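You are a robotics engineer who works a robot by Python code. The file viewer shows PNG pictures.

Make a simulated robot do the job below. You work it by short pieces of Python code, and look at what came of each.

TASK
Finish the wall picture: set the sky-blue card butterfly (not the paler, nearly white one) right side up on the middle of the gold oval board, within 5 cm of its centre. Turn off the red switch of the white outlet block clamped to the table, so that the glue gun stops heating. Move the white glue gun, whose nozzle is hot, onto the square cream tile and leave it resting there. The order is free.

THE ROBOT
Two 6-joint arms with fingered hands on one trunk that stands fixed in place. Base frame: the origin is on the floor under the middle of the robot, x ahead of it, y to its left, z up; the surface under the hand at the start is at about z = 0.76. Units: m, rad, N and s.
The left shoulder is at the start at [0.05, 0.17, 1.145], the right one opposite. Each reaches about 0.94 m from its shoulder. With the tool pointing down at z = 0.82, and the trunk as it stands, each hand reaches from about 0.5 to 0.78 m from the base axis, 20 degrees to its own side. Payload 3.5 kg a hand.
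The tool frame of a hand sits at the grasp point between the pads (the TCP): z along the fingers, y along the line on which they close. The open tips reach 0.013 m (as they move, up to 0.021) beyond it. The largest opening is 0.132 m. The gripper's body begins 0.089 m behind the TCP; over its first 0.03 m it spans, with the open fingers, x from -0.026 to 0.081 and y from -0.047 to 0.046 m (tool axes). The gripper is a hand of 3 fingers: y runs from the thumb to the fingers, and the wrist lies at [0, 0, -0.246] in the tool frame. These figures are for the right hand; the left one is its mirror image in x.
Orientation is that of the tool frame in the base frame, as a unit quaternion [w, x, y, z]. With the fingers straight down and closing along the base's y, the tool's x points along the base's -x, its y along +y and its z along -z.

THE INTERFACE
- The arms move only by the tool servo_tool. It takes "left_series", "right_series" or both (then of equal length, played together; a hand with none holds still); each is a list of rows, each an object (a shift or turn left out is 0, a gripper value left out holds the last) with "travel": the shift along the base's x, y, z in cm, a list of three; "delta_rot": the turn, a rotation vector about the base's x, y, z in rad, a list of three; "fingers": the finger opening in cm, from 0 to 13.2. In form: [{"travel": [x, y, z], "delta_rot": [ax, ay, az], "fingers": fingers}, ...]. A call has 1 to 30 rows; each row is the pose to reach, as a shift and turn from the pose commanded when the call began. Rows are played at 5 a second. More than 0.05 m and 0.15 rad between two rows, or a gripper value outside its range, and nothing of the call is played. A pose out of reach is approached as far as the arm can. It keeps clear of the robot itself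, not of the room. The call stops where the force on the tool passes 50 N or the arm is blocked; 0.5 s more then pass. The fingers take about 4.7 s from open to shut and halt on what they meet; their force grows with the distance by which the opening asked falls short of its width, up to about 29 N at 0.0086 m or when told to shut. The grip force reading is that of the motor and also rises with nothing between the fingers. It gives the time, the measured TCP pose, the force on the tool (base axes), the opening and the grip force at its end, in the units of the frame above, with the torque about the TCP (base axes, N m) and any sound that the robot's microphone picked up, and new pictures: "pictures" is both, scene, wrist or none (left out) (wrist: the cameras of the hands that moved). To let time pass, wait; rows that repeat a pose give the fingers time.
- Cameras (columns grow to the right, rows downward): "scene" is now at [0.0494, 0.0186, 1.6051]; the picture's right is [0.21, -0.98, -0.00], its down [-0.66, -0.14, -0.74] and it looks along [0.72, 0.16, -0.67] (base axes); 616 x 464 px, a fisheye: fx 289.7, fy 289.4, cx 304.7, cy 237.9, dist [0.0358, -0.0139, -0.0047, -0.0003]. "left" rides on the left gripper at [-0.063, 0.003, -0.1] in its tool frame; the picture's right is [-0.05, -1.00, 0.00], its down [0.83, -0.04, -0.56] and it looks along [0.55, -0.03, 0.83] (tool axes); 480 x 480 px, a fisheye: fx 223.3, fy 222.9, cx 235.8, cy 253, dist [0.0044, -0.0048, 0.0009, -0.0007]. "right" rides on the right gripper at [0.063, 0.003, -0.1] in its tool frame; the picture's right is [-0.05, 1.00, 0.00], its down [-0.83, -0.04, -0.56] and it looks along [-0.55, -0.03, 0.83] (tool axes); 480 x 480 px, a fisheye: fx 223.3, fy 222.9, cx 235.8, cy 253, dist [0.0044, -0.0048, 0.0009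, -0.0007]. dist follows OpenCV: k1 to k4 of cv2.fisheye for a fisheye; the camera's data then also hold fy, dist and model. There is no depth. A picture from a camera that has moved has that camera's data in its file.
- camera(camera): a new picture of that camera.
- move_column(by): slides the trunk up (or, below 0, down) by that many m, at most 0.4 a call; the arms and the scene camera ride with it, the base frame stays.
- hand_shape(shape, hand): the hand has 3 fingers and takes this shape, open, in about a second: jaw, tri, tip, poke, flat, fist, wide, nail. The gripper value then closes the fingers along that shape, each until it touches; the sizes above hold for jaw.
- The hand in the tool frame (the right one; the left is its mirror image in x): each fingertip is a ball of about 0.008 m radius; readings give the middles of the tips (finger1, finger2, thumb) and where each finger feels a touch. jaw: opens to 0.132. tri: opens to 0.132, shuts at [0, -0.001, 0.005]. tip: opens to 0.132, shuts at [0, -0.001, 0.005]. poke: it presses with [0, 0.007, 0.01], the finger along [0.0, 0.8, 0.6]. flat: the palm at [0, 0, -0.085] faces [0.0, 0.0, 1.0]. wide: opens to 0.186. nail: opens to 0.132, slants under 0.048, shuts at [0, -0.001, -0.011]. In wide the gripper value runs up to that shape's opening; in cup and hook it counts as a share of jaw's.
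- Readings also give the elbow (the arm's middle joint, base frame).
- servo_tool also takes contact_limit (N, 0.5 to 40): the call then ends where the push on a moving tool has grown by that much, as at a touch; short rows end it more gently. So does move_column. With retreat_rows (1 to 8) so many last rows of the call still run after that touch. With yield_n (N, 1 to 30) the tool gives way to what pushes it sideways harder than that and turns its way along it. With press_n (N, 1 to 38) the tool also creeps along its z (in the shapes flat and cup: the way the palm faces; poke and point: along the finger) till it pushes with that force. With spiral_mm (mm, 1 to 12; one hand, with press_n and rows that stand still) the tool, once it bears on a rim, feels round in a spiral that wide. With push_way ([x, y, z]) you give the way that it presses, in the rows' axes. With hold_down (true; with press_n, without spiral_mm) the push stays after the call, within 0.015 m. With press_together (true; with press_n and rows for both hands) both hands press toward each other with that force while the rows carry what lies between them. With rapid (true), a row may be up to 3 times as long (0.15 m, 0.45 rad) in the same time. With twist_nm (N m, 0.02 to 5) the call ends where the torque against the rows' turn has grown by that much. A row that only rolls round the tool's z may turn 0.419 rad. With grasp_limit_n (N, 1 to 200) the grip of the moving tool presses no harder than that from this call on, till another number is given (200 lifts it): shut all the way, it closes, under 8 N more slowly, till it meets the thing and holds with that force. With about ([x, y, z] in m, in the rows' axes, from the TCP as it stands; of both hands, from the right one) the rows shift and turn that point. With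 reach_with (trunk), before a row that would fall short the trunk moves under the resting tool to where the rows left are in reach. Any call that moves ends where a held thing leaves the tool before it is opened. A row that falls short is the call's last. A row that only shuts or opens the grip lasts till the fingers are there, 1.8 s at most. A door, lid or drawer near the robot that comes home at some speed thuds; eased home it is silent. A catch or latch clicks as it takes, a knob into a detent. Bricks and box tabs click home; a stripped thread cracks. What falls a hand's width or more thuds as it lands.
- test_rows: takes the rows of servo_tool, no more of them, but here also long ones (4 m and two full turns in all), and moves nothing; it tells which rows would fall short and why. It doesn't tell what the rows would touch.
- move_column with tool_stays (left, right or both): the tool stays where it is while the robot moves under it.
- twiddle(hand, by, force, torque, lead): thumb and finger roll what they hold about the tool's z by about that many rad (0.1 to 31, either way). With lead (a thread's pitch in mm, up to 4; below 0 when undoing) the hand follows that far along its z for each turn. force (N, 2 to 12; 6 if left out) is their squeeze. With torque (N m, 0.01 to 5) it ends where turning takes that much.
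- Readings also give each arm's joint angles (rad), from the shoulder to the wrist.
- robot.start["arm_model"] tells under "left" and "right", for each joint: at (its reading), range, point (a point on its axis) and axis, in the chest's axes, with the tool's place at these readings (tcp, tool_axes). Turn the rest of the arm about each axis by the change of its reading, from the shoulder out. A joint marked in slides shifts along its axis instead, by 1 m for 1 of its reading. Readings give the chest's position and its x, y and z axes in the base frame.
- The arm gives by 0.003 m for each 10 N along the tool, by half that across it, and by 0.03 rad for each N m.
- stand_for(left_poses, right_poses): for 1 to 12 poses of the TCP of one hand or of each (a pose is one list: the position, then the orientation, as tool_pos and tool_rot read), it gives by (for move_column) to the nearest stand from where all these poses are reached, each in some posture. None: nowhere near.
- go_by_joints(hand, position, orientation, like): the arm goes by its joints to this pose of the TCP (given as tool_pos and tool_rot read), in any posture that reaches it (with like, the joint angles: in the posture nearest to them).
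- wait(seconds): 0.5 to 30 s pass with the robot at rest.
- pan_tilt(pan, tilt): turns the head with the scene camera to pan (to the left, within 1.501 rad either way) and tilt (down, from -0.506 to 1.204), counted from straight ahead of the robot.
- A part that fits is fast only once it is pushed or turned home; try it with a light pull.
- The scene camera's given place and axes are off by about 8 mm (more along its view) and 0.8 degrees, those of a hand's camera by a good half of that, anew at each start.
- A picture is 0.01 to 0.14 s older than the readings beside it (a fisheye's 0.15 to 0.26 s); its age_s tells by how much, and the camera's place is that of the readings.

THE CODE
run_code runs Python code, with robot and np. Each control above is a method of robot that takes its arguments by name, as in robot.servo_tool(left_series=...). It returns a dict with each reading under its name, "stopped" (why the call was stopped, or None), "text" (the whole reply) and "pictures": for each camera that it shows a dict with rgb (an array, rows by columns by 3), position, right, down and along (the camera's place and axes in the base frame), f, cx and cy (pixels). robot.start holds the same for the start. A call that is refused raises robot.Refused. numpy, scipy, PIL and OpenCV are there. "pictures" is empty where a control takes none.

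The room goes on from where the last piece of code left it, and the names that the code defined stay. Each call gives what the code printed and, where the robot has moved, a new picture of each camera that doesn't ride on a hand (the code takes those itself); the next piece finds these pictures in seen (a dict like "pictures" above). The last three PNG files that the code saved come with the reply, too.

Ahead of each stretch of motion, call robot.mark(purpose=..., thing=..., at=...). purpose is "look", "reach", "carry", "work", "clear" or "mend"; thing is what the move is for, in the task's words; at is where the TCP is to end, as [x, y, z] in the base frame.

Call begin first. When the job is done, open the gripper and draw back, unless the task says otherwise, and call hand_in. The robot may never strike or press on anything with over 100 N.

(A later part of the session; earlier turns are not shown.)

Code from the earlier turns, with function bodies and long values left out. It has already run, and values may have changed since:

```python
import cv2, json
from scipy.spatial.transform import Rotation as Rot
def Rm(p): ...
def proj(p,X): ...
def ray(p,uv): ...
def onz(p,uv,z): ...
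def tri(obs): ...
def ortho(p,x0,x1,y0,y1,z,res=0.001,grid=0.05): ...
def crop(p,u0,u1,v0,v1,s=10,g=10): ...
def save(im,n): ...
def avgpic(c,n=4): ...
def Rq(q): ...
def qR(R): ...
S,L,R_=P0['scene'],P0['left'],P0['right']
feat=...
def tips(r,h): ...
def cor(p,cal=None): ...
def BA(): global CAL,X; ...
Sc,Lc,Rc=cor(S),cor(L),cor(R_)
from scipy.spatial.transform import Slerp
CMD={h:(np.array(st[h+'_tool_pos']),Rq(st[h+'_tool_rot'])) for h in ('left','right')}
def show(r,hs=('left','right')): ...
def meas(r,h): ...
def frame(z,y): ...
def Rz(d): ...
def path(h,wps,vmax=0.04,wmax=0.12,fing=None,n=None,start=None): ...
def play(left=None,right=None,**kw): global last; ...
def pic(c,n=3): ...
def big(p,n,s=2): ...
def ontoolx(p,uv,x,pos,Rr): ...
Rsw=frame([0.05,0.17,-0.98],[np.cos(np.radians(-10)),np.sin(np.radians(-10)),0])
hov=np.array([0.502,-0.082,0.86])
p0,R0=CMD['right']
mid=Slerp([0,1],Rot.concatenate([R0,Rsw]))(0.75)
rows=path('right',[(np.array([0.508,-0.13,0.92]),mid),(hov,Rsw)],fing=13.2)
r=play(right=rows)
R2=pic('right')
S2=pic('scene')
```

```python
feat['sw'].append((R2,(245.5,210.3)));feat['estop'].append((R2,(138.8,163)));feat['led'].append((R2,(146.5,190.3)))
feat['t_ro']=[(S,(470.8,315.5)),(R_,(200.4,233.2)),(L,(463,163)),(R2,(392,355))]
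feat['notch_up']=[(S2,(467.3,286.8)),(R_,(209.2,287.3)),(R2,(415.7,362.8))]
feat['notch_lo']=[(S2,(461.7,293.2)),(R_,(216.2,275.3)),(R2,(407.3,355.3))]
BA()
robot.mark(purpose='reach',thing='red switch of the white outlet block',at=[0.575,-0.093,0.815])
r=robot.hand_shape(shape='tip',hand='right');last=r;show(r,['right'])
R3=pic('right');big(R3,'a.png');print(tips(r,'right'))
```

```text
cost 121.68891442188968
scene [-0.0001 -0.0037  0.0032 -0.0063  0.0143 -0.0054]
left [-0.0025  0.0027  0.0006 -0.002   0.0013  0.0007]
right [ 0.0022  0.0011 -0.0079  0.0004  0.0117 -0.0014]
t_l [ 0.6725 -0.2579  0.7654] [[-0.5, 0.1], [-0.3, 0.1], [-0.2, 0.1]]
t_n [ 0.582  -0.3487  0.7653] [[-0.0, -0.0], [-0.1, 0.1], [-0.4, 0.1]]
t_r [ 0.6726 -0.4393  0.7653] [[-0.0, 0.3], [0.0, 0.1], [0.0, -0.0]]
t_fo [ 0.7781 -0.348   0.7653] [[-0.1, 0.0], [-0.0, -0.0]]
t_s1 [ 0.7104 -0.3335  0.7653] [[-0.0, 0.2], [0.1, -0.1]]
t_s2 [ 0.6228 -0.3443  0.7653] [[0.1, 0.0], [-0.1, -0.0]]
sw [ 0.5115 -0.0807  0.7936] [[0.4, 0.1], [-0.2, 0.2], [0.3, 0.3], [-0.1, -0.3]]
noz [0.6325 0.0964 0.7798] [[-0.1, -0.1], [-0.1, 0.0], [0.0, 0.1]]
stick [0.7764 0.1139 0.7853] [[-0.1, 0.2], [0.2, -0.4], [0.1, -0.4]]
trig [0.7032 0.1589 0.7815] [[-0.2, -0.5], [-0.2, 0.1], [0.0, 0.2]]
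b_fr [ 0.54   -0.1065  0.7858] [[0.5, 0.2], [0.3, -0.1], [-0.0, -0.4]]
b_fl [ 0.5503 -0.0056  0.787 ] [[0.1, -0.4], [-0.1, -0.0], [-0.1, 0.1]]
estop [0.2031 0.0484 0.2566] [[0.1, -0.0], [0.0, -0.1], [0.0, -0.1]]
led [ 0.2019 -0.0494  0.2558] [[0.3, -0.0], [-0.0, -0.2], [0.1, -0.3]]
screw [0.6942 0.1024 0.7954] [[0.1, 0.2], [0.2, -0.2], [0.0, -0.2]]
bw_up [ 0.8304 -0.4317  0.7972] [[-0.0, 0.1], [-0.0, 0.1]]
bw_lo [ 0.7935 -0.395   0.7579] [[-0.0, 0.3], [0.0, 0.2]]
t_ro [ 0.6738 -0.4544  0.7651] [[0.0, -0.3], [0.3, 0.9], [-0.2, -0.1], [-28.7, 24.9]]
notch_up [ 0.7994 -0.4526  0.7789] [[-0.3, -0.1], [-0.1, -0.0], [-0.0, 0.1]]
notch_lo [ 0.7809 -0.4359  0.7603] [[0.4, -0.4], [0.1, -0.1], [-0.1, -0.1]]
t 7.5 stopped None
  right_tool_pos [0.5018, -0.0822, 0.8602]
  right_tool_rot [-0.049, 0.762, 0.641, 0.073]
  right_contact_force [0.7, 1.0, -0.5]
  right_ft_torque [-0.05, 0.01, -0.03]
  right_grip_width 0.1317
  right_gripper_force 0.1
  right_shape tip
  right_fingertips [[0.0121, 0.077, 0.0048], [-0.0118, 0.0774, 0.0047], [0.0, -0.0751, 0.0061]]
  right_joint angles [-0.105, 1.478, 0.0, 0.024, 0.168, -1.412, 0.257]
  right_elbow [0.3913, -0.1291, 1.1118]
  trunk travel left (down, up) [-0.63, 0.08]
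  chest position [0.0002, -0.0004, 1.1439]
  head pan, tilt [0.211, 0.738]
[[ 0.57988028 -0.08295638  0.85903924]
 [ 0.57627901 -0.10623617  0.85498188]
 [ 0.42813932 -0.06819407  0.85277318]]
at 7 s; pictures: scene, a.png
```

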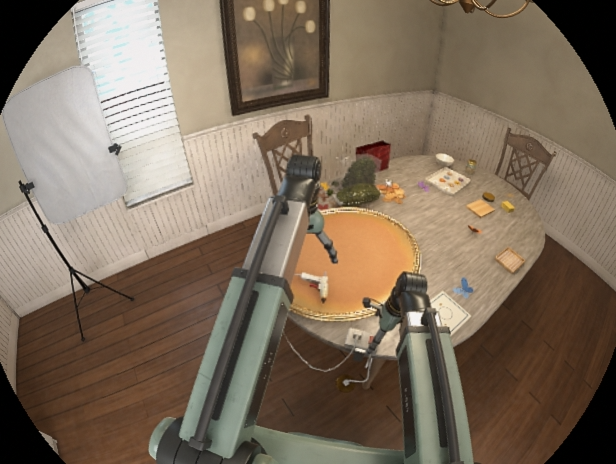

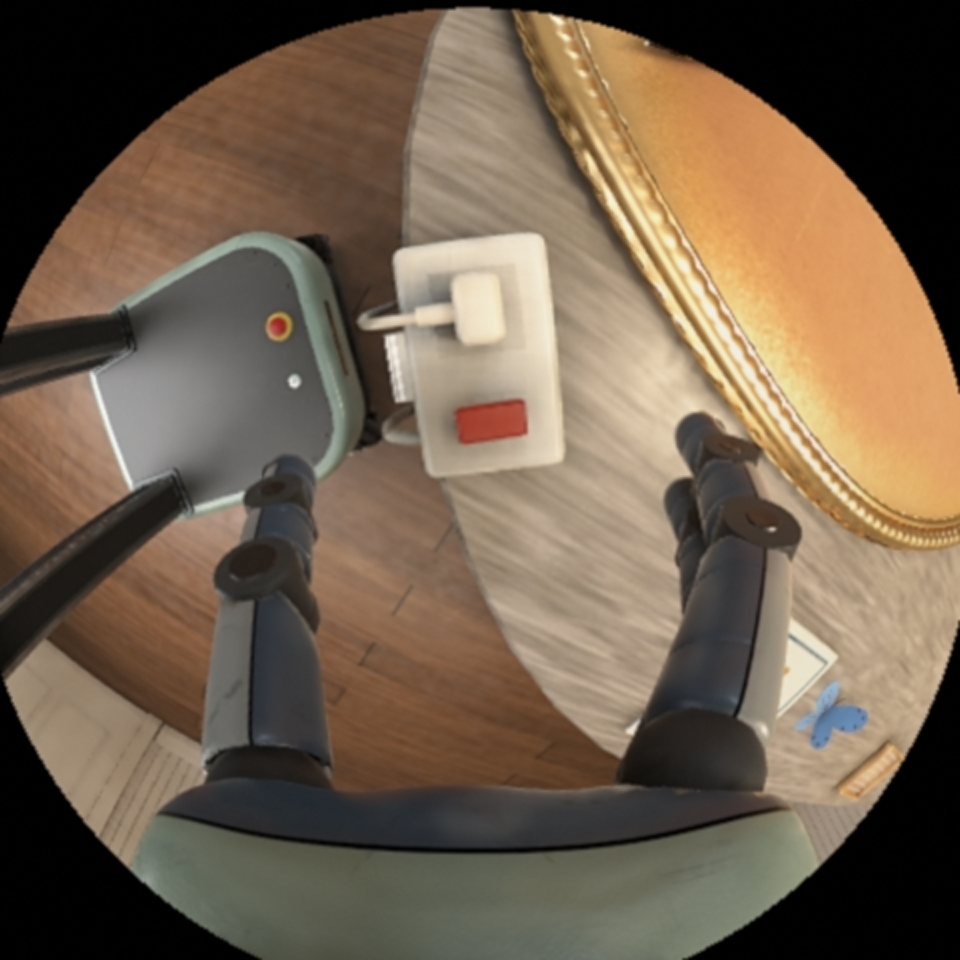

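```python
feat['t_ro'].pop()
BA()
R3=pic('right');big(R3,'a.png')
print(robot.test_rows(right_series=[{'travel':[0,0,0]}])['text'])
```

```text
cost 13.873877699037406
scene [-0.0003 -0.004   0.0041 -0.0057  0.0134 -0.005 ]
left [-0.0026  0.0029  0.0008 -0.0022  0.0008 -0.0026]
right [ 0.0024  0.0012 -0.0077 -0.      0.0117 -0.0005]
t_l [ 0.6712 -0.2581  0.7675] [[-0.4, 0.1], [-0.1, 0.2], [0.0, 0.2]]
t_n [ 0.5811 -0.3486  0.7675] [[0.1, -0.1], [-0.0, 0.0], [-0.2, 0.1]]
t_r [ 0.6712 -0.4387  0.7675] [[-0.0, 0.2], [-0.0, 0.0], [0.0, -0.1]]
t_fo [ 0.776  -0.3478  0.7675] [[-0.0, 0.0], [-0.0, 0.0]]
t_s1 [ 0.7089 -0.3331  0.7675] [[-0.0, 0.1], [0.1, -0.0]]
t_s2 [ 0.6215 -0.3437  0.7675] [[0.0, -0.0], [-0.0, -0.0]]
sw [ 0.5115 -0.0808  0.7939] [[0.3, 0.0], [-0.1, 0.3], [0.2, -0.1], [-0.2, -0.1]]
noz [0.6322 0.0957 0.7799] [[-0.1, -0.1], [-0.1, 0.1], [0.0, 0.1]]
stick [0.7758 0.1129 0.7858] [[-0.0, 0.1], [0.1, -0.3], [0.1, -0.3]]
trig [0.7029 0.158  0.7815] [[-0.2, -0.5], [-0.3, 0.2], [0.0, 0.3]]
b_fr [ 0.5396 -0.1069  0.7864] [[0.5, 0.3], [0.3, -0.2], [0.0, -0.5]]
b_fl [ 0.5499 -0.0062  0.7873] [[0.1, -0.3], [-0.1, -0.1], [-0.1, 0.1]]
estop [0.203  0.048  0.2566] [[0.0, -0.1], [0.0, -0.1], [0.0, 0.0]]
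led [ 0.2017 -0.0499  0.2559] [[0.2, -0.1], [-0.0, -0.2], [0.0, -0.2]]
screw [0.6938 0.1016 0.7956] [[0.1, 0.2], [0.1, -0.1], [0.0, -0.1]]
bw_up [ 0.8282 -0.4309  0.7992] [[-0.0, 0.2], [-0.0, 0.1]]
bw_lo [ 0.7917 -0.3946  0.7598] [[-0.0, 0.4], [0.0, 0.2]]
t_ro [ 0.671  -0.454   0.7675] [[0.1, -0.1], [0.0, 0.2], [-0.2, 0.3]]
notch_up [ 0.7997 -0.4524  0.7785] [[-0.5, -0.1], [-0.1, -0.0], [-0.0, 0.1]]
notch_lo [ 0.7812 -0.4357  0.7598] [[0.2, -0.4], [0.1, -0.1], [-0.1, -0.1]]
every row is in reach
right fingertips at the last pose, as now bent (base frame): [[0.58, -0.083, 0.86], [0.576, -0.106, 0.856], [0.428, -0.068, 0.855]]
at 7 s; pictures: scene, a.png
```

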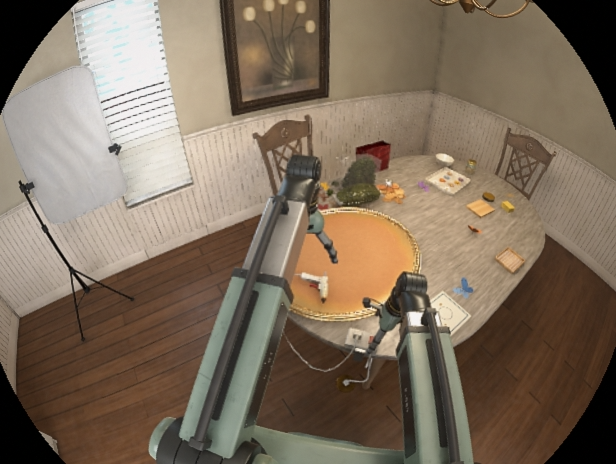

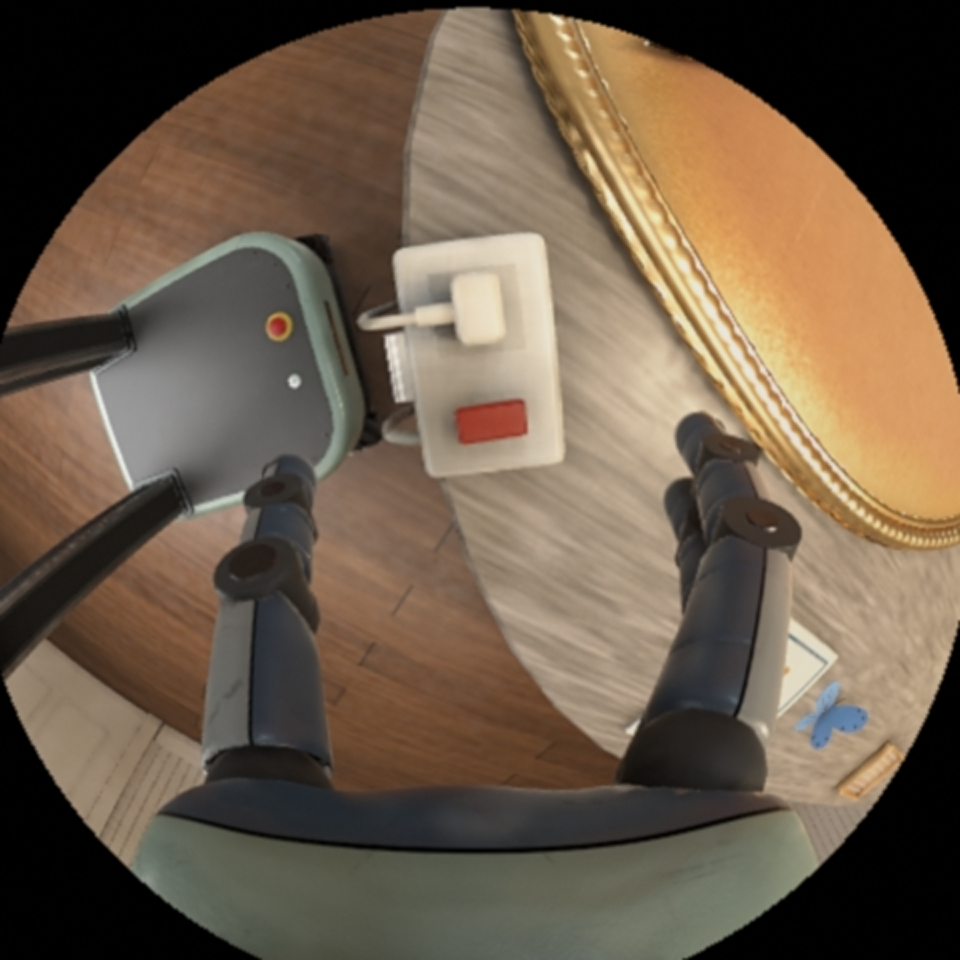

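```python
Rsw2=frame([0.18,0.14,-0.975],[np.cos(np.radians(-10)),np.sin(np.radians(-10)),0])
th=np.array([0,-0.075,0.004])
tgt=np.array([0.5022,-0.080,0.813])-Rsw2.apply(th)
print(tgt,tgt+Rsw2.apply([[.012,.075,.005],[-.012,.075,.005]]))
robot.mark(purpose='reach',thing='red switch of the white outlet block',at=tgt.tolist())
r=play(right=path('right',[(tgt,Rsw2)],vmax=0.02))
print(tips(r,'right'))
R4=pic('right');big(R4,'a.png');save(crop(R4,80,180,190,280,9),'b.png')
L4=pic('left');save(crop(L4,295,395,140,230,9),'c.png')
```

```text
[ 0.57413469 -0.09535838  0.82818289] [[ 0.64974038 -0.0978146   0.83665324]
 [ 0.64563415 -0.12110221  0.83255131]]
right err [ 0.0009 -0.0022  0.0009] 0.005

t 9.2 stopped None
  right_tool_pos [0.575, -0.0976, 0.8291]
  right_tool_rot [0.005, 0.764, 0.635, 0.114]
  right_contact_force [0.5, -0.4, 0.2]
  right_ft_torque [0.01, -0.01, -0.01]
  right_grip_width 0.1313
  right_gripper_force 0.1
  right_shape tip
  right_fingertips [[0.012, 0.0743, 0.0051], [-0.0113, 0.0745, 0.0057], [-0.0002, -0.074, 0.004]]
  right_joint angles [-0.08, 1.417, 0.0, 0.068, 0.133, -1.225, 0.23]
  right_elbow [0.4328, -0.1373, 1.0856]
  right joints allow a turn about the tool's z of [2.793, -3.142]
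  trunk travel left (down, up) [-0.63, 0.08]
  chest position [0.0003, -0.0004, 1.1439]
  head pan, tilt [0.211, 0.738]
[[ 0.64994221 -0.0996164   0.83747251]
 [ 0.64634141 -0.1222082   0.83300767]
 [ 0.50396819 -0.08293017  0.81389087]]
at 9 s; pictures: scene, a.png, b.png, c.png
```

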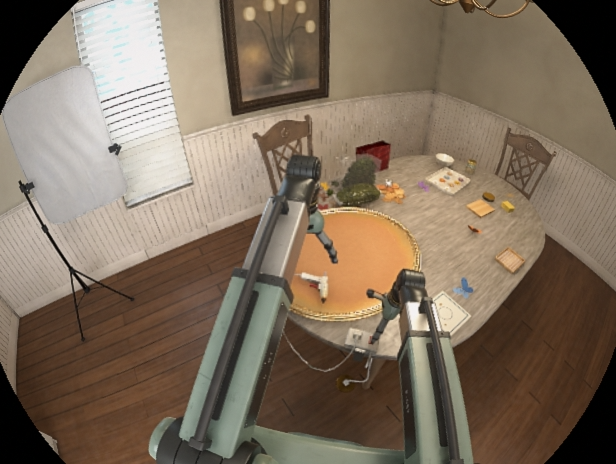

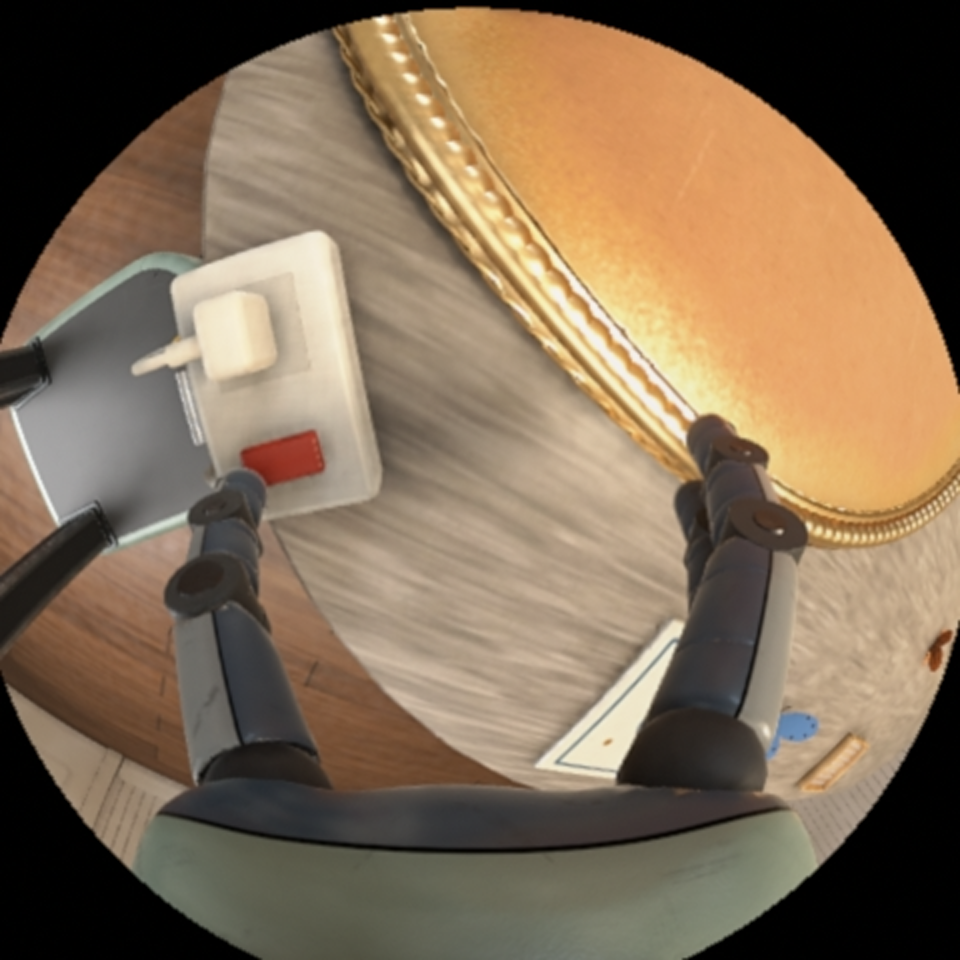

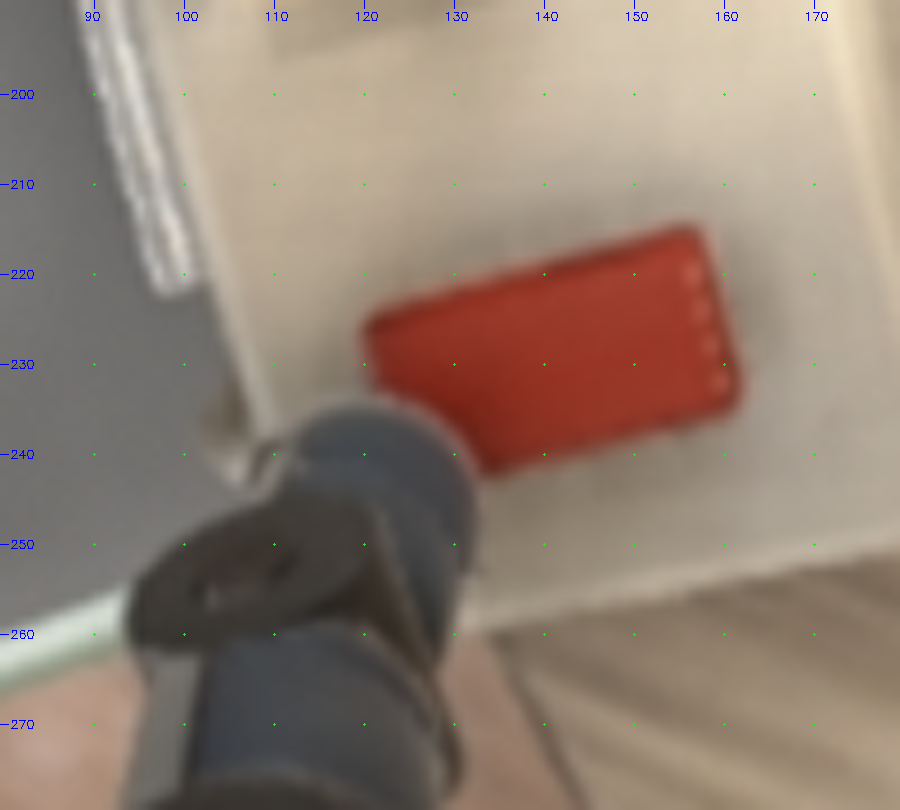

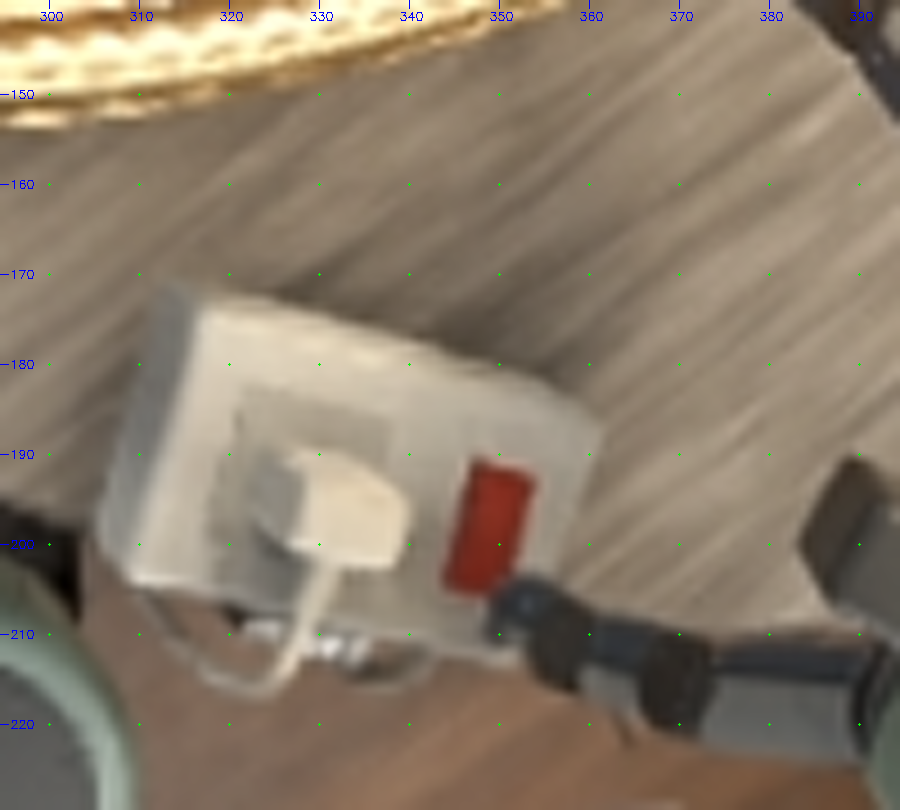

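```python
print(tri([(cor(L4),(353.2,207.6)),(cor(R4),(119.8,246.5))]),proj(cor(L4),tips(r,'right')[2]))
robot.mark(purpose='work',thing='red switch of the white outlet block',at=(CMD['right'][0]+[-.001,.0015,-.017]).tolist())
rows=[{'travel':[-0.1*min(1,i/2),0.15*min(1,i/2),-d]} for i,d in zip(range(1,9),[0.3,0.6,0.9,1.15,1.4,1.6,1.8,2.0])]
r=play(right=rows,contact_limit=7)
print(r['text']);print(tips(r,'right'))
R5=pic('right');save(crop(R5,80,180,190,280,9),'b.png')
L5=pic('left');save(crop(L5,295,395,140,230,9),'c.png')
```

```text
(array([ 0.50141768, -0.08417717,  0.81039927]), [array([-0.3, -0.8]), array([-1.6,  1.8])]) [353.5351607  206.19266617]
right err [-0.0014  0.0012  0.0088] 0.0128
time: 11.2
left_tool_pos: [0.5682, 0.1398, 1.0753]
left_tool_rot: [0.0, 0.001, 1.0, 0.0]
left_contact_force: [0.4, -0.6, 0.6]
left_ft_torque: [0.0, 0.0, 0.06]
left_grip_width: 0.1318
left_gripper_force: 0.0
left_shape: jaw
left_fingertips: [[-0.0126, 0.074, 0.0046], [0.012, 0.0741, 0.0051], [-0.0006, -0.075, 0.0039]]
left_joint angles: [-0.058, 1.901, 0.0, 0.129, 0.0, -1.901, 1.628]
left_elbow: [0.4759, 0.1465, 1.2915]
right_tool_pos: [0.5726, -0.0949, 0.8179]
right_tool_rot: [-0.001, 0.765, 0.635, 0.112]
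right_contact_force: [0.8, -0.2, 2.4]
right_ft_torque: [0.05, 0.19, 0.0]
right_grip_width: 0.1313
right_gripper_force: 0.1
right_shape: tip
right_fingertips: [[0.012, 0.0743, 0.0051], [-0.0113, 0.0745, 0.0057], [-0.0002, -0.074, 0.004]]
right_touch: [-, -, [-0.0013, -0.0753, 0.0123]]
right_joint angles: [-0.084, 1.395, 0.0, 0.07, 0.138, -1.215, 0.232]
right_elbow: [0.4356, -0.139, 1.0741]
right joints allow a turn about the tool's z of: [2.618, -3.142]
trunk travel left (down, up): [-0.63, 0.08]
chest position: [0.0001, -0.0004, 1.1438]
chest axes: [[1.0, 0.0, 0.0001], [0.0, 1.0, 0.0], [-0.0001, 0.0, 1.0]]
head pan, tilt: [0.211, 0.738]
heard: click
stopped in row 8 (right hand): the force on the tool changed by as much as was asked; the commanded pose now lies on the row's line, as far along as the tool got
t 11.2 stopped stopped in row 8 (right hand): the force on the tool changed by as much as was asked; the commanded pose now lies on the row's line, as far along as the tool got
  right_tool_pos [0.5726, -0.0949, 0.8179]
  right_tool_rot [-0.001, 0.765, 0.635, 0.112]
  right_contact_force [0.8, -0.2, 2.4]
  right_ft_torque [0.05, 0.19, 0.0]
  right_grip_width 0.1313
  right_gripper_force 0.1
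  right_shape tip
  right_fingertips [[0.012, 0.0743, 0.0051], [-0.0113, 0.0745, 0.0057], [-0.0002, -0.074, 0.004]]
  right_touch [None, None, [-0.0013, -0.0753, 0.0123]]
  right_joint angles [-0.084, 1.395, 0.0, 0.07, 0.138, -1.215, 0.232]
  right_elbow [0.4356, -0.139, 1.0741]
  right joints allow a turn about the tool's z of [2.618, -3.142]
  trunk travel left (down, up) [-0.63, 0.08]
  chest position [0.0001, -0.0004, 1.1438]
  head pan, tilt [0.211, 0.738]
  heard click
  stopped in row 8 (right hand) the force on the tool changed by as much as was asked; the commanded pose now lies on the row's line, as far along as the tool got
time: 11.2
left_tool_pos: [0.5682, 0.1398, 1.0753]
left_tool_rot: [0.0, 0.001, 1.0, 0.0]
left_contact_force: [0.4, -0.6, 0.6]
left_ft_torque: [0.0, 0.0, 0.06]
left_grip_width: 0.1318
left_gripper_force: 0.0
left_shape: jaw
left_fingertips: [[-0.0126, 0.074, 0.0046], [0.012, 0.0741, 0.0051], [-0.0006, -0.075, 0.0039]]
left_joint angles: [-0.058, 1.901, 0.0, 0.129, 0.0, -1.901, 1.628]
left_elbow: [0.4759, 0.1465, 1.2915]
right_tool_pos: [0.5726, -0.0949, 0.8179]
right_tool_rot: [-0.001, 0.765, 0.635, 0.112]
right_contact_force: [0.8, -0.2, 2.4]
right_ft_torque: [0.05, 0.19, 0.0]
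right_grip_width: 0.1313
right_gripper_force: 0.1
right_shape: tip
right_fingertips: [[0.012, 0.0743, 0.0051], [-0.0113, 0.0745, 0.0057], [-0.0002, -0.074, 0.004]]
right_touch: [-, -, [-0.0013, -0.0753, 0.0123]]
right_joint angles: [-0.084, 1.395, 0.0, 0.07, 0.138, -1.215, 0.232]
right_elbow: [0.4356, -0.139, 1.0741]
right joints allow a turn about the tool's z of: [2.618, -3.142]
trunk travel left (down, up): [-0.63, 0.08]
chest position: [0.0001, -0.0004, 1.1438]
chest axes: [[1.0, 0.0, 0.0001], [0.0, 1.0, 0.0], [-0.0001, 0.0, 1.0]]
head pan, tilt: [0.211, 0.738]
heard: click
stopped in row 8 (right hand): the force on the tool changed by as much as was asked; the commanded pose now lies on the row's line, as far along as the tool got
[[ 0.6476291  -0.09696335  0.82544169]
 [ 0.64398079 -0.11952545  0.82086657]
 [ 0.50140603 -0.08013769  0.80356358]]
at 11 s; pictures: scene, b.png, c.png
```

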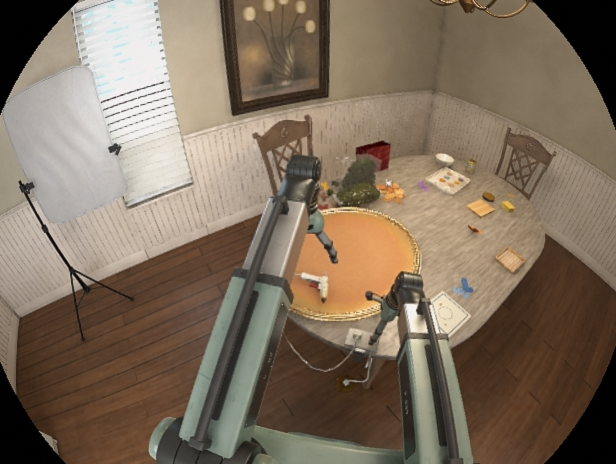

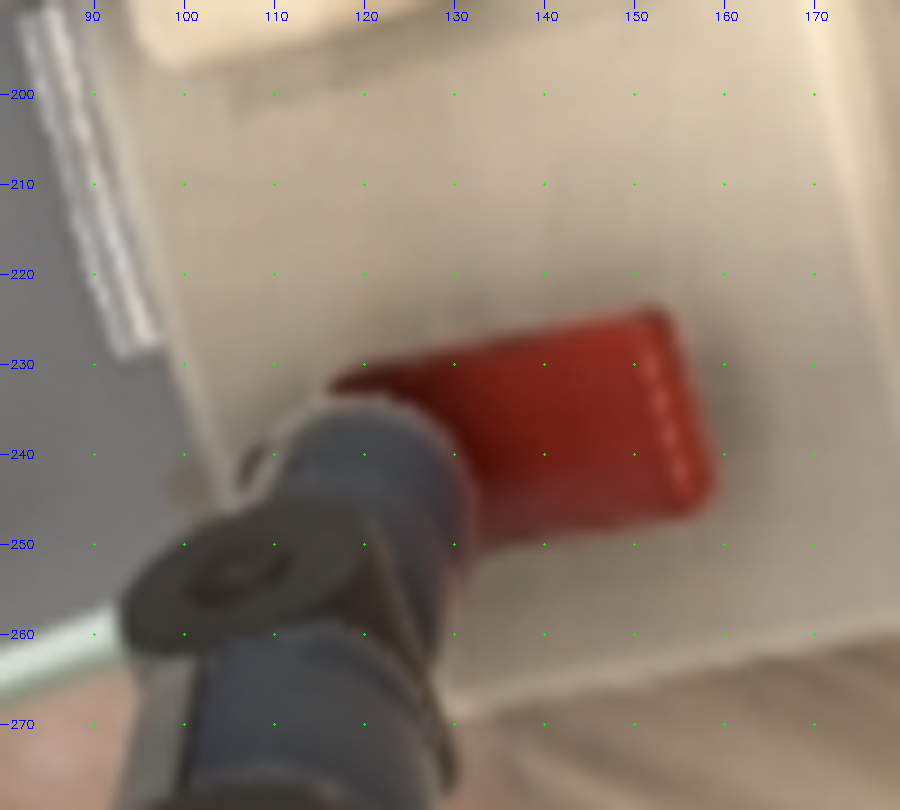

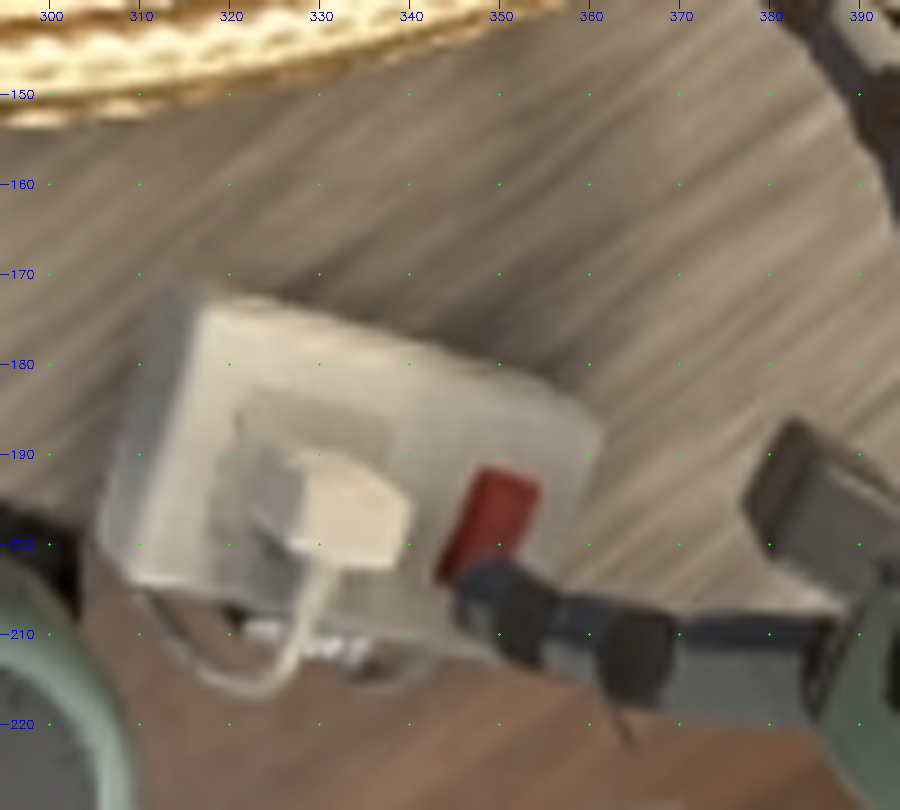

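```python
def play(left=None,right=None,**kw):
    global last
    a={}
    if left and right:
        n=max(len(left),len(right));left=left+[left[-1]]*(n-len(left));right=right+[right[-1]]*(n-len(right))
    if left:a['left_series']=left
    if right:a['right_series']=right
    r=robot.servo_tool(**a,**kw);last=r
    for h,rows in (('left',left),('right',right)):
        if not rows: continue
        p,R=CMD[h];p=p+np.array(rows[-1].get('travel',[0,0,0]))/100;R=Rot.from_rotvec(rows[-1].get('delta_rot',[0,0,0]))*R
        m=meas(r,h);e=m[0]-p
        print(h,'err',e.round(4),round((m[1]*R.inv()).magnitude(),4))
        CMD[h]=m if (r['stopped'] or np.linalg.norm(e)>0.002) else (p,R)
    show(r,[h for h,rows in (('left',left),('right',right)) if rows]);return r
sp2=[(429,354.8),(431,358.4),(427.2,363),(420.8,363.8),(412.8,368.8),(408.6,371.7),(406.4,368.3)]
sp0=[(220,297),(219.3,300.5),(214,298),(211.5,292),(204,286),(199.8,283),(201,279.5)]
SP=[]
for a,b in zip(sp2,sp0):
    Xs,e=tri([(cor(R2),a),(cor(R_),b)]);SP.append(Xs);print(Xs.round(4),e)
SP=np.array(SP+[X['notch_up']]);c=SP.mean(0);u,sv,vt=np.linalg.svd(SP-c);m=vt[2]*np.sign(vt[2][0]);print(c,m,sv)
def plane_img(p,o,e1,e2,a0,a1,b0,b1,res=0.0002):
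    A,B=np.meshgrid(np.arange(a0,a1,res),np.arange(b1,b0,-res))
    uv=proj(p,o+A[...,None]*e1+B[...,None]*e2).astype(np.float32)
    im=cv2.remap(p['rgb'],uv[...,0],uv[...,1],cv2.INTER_CUBIC)
    for a in np.arange(a0,a1,.01):
        for b in np.arange(b0,b1,.01): cv2.circle(im,(int((a-a0)/res),int((b1-b)/res)),4 if abs(a)+abs(b)<1e-6 else 1,(255,0,0),-1)
    return im
f=np.cross([0,0,1],m);f/=np.linalg.norm(f);uu=np.cross(m,f);o=c-uu*(c[2]-0.761)/uu[2];print(f,uu,o)
save(np.vstack([np.hstack([plane_img(cor(p),o,f,uu,-.04,.05,-.01,.06) for p in (R_,R2,S2)]),np.hstack([plane_img(cor(p),o,f,np.cross([0,0,1],f),-.04,.05,-.01,.06) for p in (R_,R2,S2)])]),'a.png')
```

```text
[ 0.8233 -0.4299  0.7868] [array([-0.2,  0. ]), array([0.1, 0.3])]
[ 0.8233 -0.431   0.797 ] [array([-0.,  0.]), array([0., 0.])]
[ 0.8158 -0.4416  0.7972] [array([-0.3, -0. ]), array([0.1, 0.3])]
[ 0.8048 -0.4465  0.7892] [array([-0.2,  0. ]), array([0.1, 0.2])]
[ 0.791  -0.4616  0.7842] [array([-0.2,  0. ]), array([0.1, 0.2])]
[ 0.7836 -0.47    0.7823] [array([-0.1,  0. ]), array([0. , 0.2])]
[ 0.7823 -0.4684  0.7726] [array([-0.2,  0. ]), array([0.1, 0.2])]
[ 0.80297441 -0.4501641   0.78597791] [ 0.70933042 -0.68554798 -0.16393389] [0.06312815 0.01424954 0.00246711]
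[ 0.69494973  0.71905833 -0.        ] [ 0.11787803 -0.11392581  0.98647133] [ 0.79998968 -0.44727945  0.761     ]
at 11 s; pictures: a.png
```

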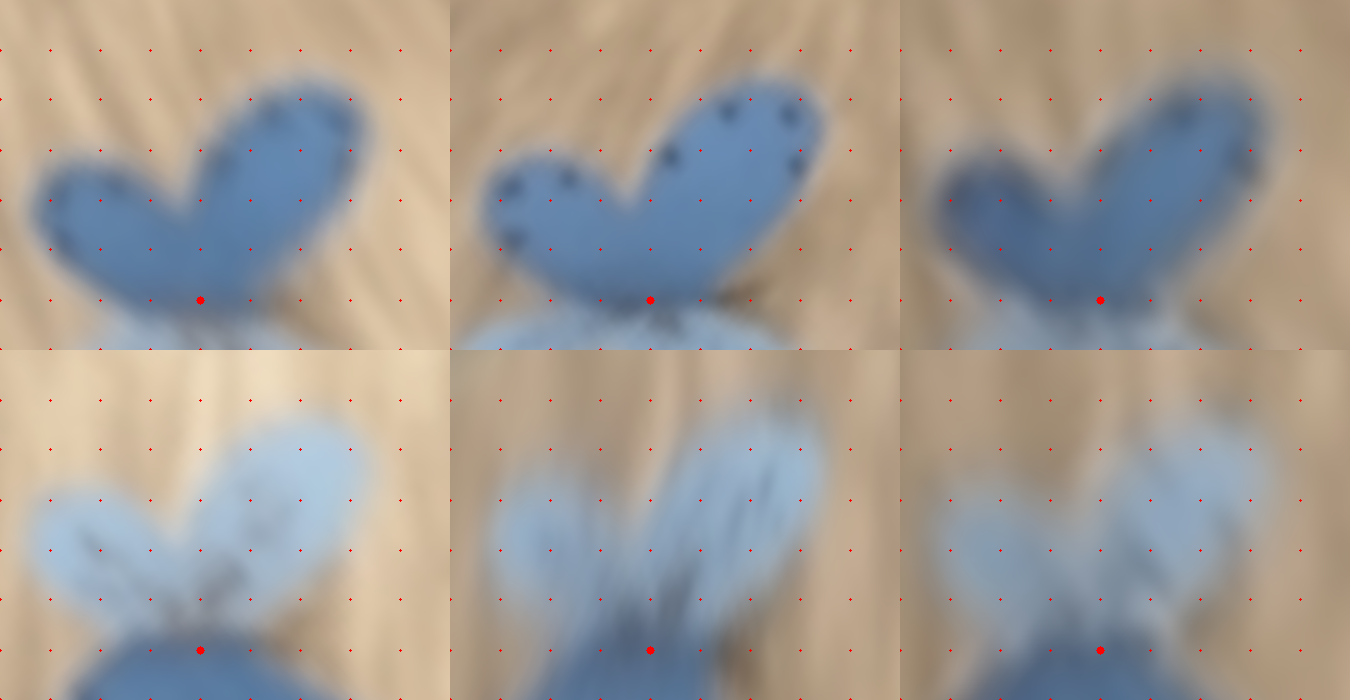

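```python
from scipy.optimize import minimize
SHL=np.array([.0498,.1703]);SHR=np.array([.0498,-.1697])
def wr(p,R): return np.array(p)-R.apply([0,0,.246])
def pose(p,R): return [float(a) for a in p]+qR(R)
G=np.array([0.735,0.168,0.7865])
Rg=frame([0.02,-0.27,-0.96],[np.cos(np.radians(-9.5)),np.sin(np.radians(-9.5)),0])
outl=np.array([(0.6315,0.097),(0.66,0.089),(0.715,0.093),(0.747,0.099),(0.775,0.111),(0.775,0.117),(0.754,0.198),(0.726,0.194)])-G[:2]
TC=np.array([0.671,-0.348])
for thd in (30,40,45,50,55,60):
    pts=Rz(thd-45).apply(np.c_[outl,np.zeros(len(outl))])[:,:2]
    off=-(pts.max(0)+pts.min(0))/2;ext=np.ptp(pts,axis=0)
    g=np.r_[TC+Rz(45).apply(np.r_[off,0])[:2],.785];w=wr(g,Rz(thd)*Rg)
    print(thd,ext.round(3),g.round(4),'noz',(pts[0]+off).round(3),'reach',np.linalg.norm(w[:2]-SHL).round(4))
print('pick reach',np.linalg.norm(wr(G,Rg)[:2]-SHL))
T=o+0.016*f+0.026*uu
for tilt in (52,56,60):
  Rid=frame(f*np.sin(np.radians(tilt))-uu*np.cos(np.radians(tilt)),m)
  for psi in (15,20,24,28):
    Rb=Rz(-psi)*Rid;tcp=T-Rb.apply([0,0,.005]);w=wr(tcp,Rb)
    print(tilt,psi,w.round(3),np.linalg.norm(w[:2]-SHR).round(4),robot.stand_for(right_poses=[pose(tcp,Rb)])['text'])
```

```text
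30 [0.144 0.097] [ 0.6886 -0.3004  0.785 ] noz [-0.072 -0.021] reach 0.7309
40 [0.145 0.101] [ 0.6813 -0.3061  0.785 ] noz [-0.072 -0.039] reach 0.7251
45 [0.144 0.109] [ 0.6761 -0.3082  0.785 ] noz [-0.072 -0.046] reach 0.7216
50 [0.142 0.117] [ 0.6704 -0.3106  0.785 ] noz [-0.071 -0.053] reach 0.7184
55 [0.139 0.124] [ 0.6648 -0.3132  0.785 ] noz [-0.069 -0.059] reach 0.7161
60 [0.135 0.13 ] [ 0.6591 -0.3162  0.785 ] noz [-0.067 -0.064] reach 0.7147
pick reach 0.6832985806230975
52 15 [ 0.658 -0.562  0.939] 0.7236 by: None
52 20 [ 0.647 -0.548  0.939] 0.7074 by: None
52 24 [ 0.64  -0.536  0.939] 0.695 by: None
52 28 [ 0.634 -0.524  0.939] 0.6831 by: None
56 15 [ 0.648 -0.566  0.925] 0.717 by: None
56 20 [ 0.637 -0.551  0.925] 0.7001 by: None
56 24 [ 0.63  -0.538  0.925] 0.687 by: None
56 28 [ 0.623 -0.525  0.925] 0.6746 by: None
60 15 [ 0.638 -0.568  0.91 ] 0.7108 by: None
60 20 [ 0.628 -0.552  0.91 ] 0.6932 by: None
60 24 [ 0.62  -0.539  0.91 ] 0.6797 by: None
60 28 [ 0.614 -0.525  0.91 ] 0.6668 by: None
at 11 s; pictures: scene
```

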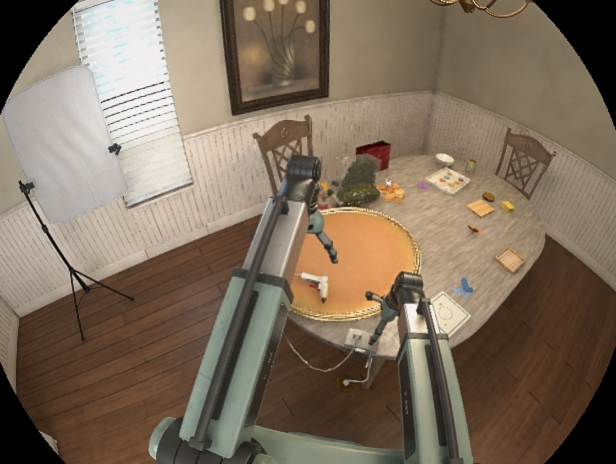

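```python
def row_to(h,p,R):
    p0,R0=CMD[h];return {'travel':[float(a) for a in (np.array(p)-p0)*100],'delta_rot':[float(a) for a in (R*R0.inv()).as_rotvec()]}
Rid=frame(f*np.sin(np.radians(58))-uu*np.cos(np.radians(58)),m)
for psi in (20,24,28,35):
    Rb=Rz(-psi)*Rid;tcp=T-Rb.apply([0,0,.005])
    for dz in (0,0.2):
        print(psi,dz,np.linalg.norm(wr(tcp+[0,0,dz],Rb)-[.0498,-.1697,1.1447]).round(4),robot.test_rows(right_series=[row_to('right',tcp+[0,0,dz],Rb)])['text'].split('\nright fingertips')[0])
for x in (0.70,0.72,0.735,0.745):
    Rd=frame([0,0,-1],[1,0,0]);pp=[x,0.17,0.9]
    print(x,robot.test_rows(left_series=[row_to('left',pp,Rd)])['text'].split('\nleft fingertips')[0],robot.stand_for(left_poses=[pose(pp,Rd)])['text'])
```

```text
20 0 0.7326 right hand would fall short: row 1 (row 1: joint 3 at its end (1 is at the shoulder); short by 0.048 m and 0.14 rad; the last pose is in reach with the trunk moved by -0.15 m; with reach_with the robot looks for a place from which the rows are in reach)
20 0.2 0.6971 every row is in reach
24 0 0.72 right hand would fall short: row 1 (row 1: joint 3 at its end (1 is at the shoulder); short by 0.032 m and 0.087 rad; the last pose is in reach with the trunk moved by -0.1 m; with reach_with the robot looks for a place from which the rows are in reach)
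24 0.2 0.6838 every row is in reach
28 0 0.7079 right hand would fall short: row 1 (row 1: joint 3 at its end (1 is at the shoulder); short by 0.012 m and 0.035 rad; the last pose is in reach with the trunk moved by -0.05 m; with reach_with the robot looks for a place from which the rows are in reach)
28 0.2 0.6711 every row is in reach
35 0 0.6886 every row is in reach
35 0.2 0.6507 every row is in reach
0.7 every row is in reach by: 0.0
0.72 every row is in reach by: None
0.735 every row is in reach by: None
0.745 every row is in reach by: None
at 11 s; pictures: scene
```

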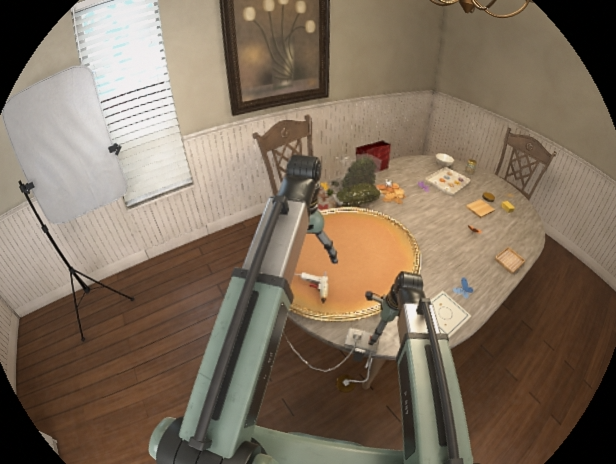

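```python
Rb=Rz(-22)*Rid;Btcp=T-Rb.apply([0,0,.005])
Bwait=Btcp-Rb.apply([0,0,.07])+[0,0,.03]
p0,R0=CMD['right'];sl=Slerp([0,1],Rot.concatenate([R0,Rb]))
rows=path('right',[(p0+[0.002,-0.008,0.05],R0),(np.array([0.66,-0.29,0.895]),sl(0.55)),(Bwait,Rb)])
for i,rw in enumerate(rows):
    if i>=3: rw['fingers']=4.0
t=robot.test_rows(right_series=rows)['text'];print(len(rows),t,Bwait)
if t.startswith('every'):
    robot.mark(purpose='reach',thing='sky-blue card butterfly',at=Bwait.tolist())
    r=play(right=rows)
    R6=pic('right');big(R6,'a.png');r6=r
    L6=pic('left');save(np.hstack([crop(L,295,375,160,230,9),crop(L6,295,375,160,230,9)]),'c.png')
```

```text
15 every row is in reach
right fingertips at the last pose, as now bent (base frame): [[0.798, -0.533, 0.851], [0.785, -0.536, 0.831], [0.733, -0.4, 0.865]] [ 0.75870608 -0.47053613  0.85585452]
Traceback (most recent call last):
  File "code21", line 11, in <module>
    r=play(right=rows)
  File "code18", line 9, in play
    r=robot.servo_tool(**a,**kw);last=r
Refused: row 7 steps farther than a row can; nothing moved
at 11 s; pictures: scene
```

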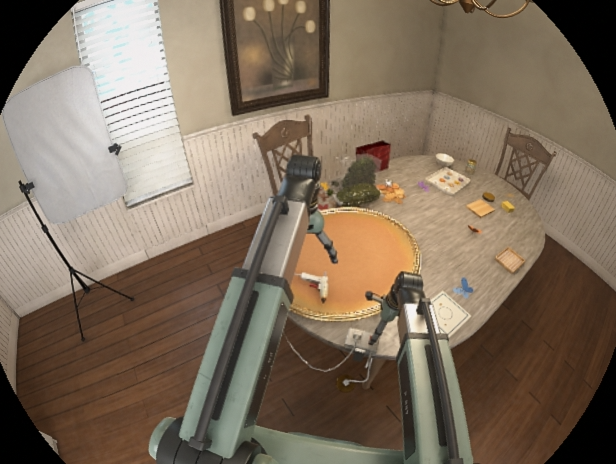

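```python
_path=path
def path(h,wps,vmax=0.04,wmax=0.12,fing=None,n=None,start=None):
    rows=_path(h,wps,vmax,wmax,fing,n,start)
    while True:
        a=np.array([[0]*6]+[r['travel']+r['delta_rot'] for r in rows]);d=np.diff(a,axis=0)
        if np.linalg.norm(d[:,:3],axis=1).max()<4.8 and np.linalg.norm(d[:,3:],axis=1).max()<0.14: return rows
        rows=_path(h,wps,vmax,wmax,fing,len(rows)+1,start)
rows=path('right',[(p0+[0.002,-0.008,0.05],R0),(np.array([0.66,-0.29,0.895]),sl(0.55)),(Bwait,Rb)])
for i,rw in enumerate(rows):
    if i>=3: rw['fingers']=4.0
robot.mark(purpose='reach',thing='sky-blue card butterfly',at=Bwait.tolist())
r=play(right=rows)
R6=pic('right');big(R6,'a.png');r6=r
L6=pic('left');save(np.hstack([crop(L,295,375,160,230,9),crop(L6,295,375,160,230,9)]),'c.png')
```

```text
right err [ 0.0024  0.0018 -0.0007] 0.0077
t 15.5 stopped None
  right_tool_pos [0.7611, -0.4687, 0.8552]
  right_tool_rot [-0.167, 0.862, 0.142, 0.458]
  right_contact_force [0.6, 0.5, 0.8]
  right_ft_torque [-0.01, 0.01, -0.02]
  right_grip_width 0.0389
  right_gripper_force 0.0
  right_shape tip
  right_fingertips [[0.0114, 0.0281, 0.0048], [-0.0119, 0.0282, 0.0056], [0.0004, -0.029, 0.0035]]
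  right_joint angles [0.651, 1.335, 0.0, 0.262, 1.065, -1.101, 0.192]
  right_elbow [0.5017, -0.5121, 1.0117]
  right joints allow a turn about the tool's z of [2.793, -3.142]
  trunk travel left (down, up) [-0.63, 0.08]
  chest position [0.0004, -0.0009, 1.1439]
  head pan, tilt [0.211, 0.738]
at 16 s; pictures: scene, a.png, c.png
```

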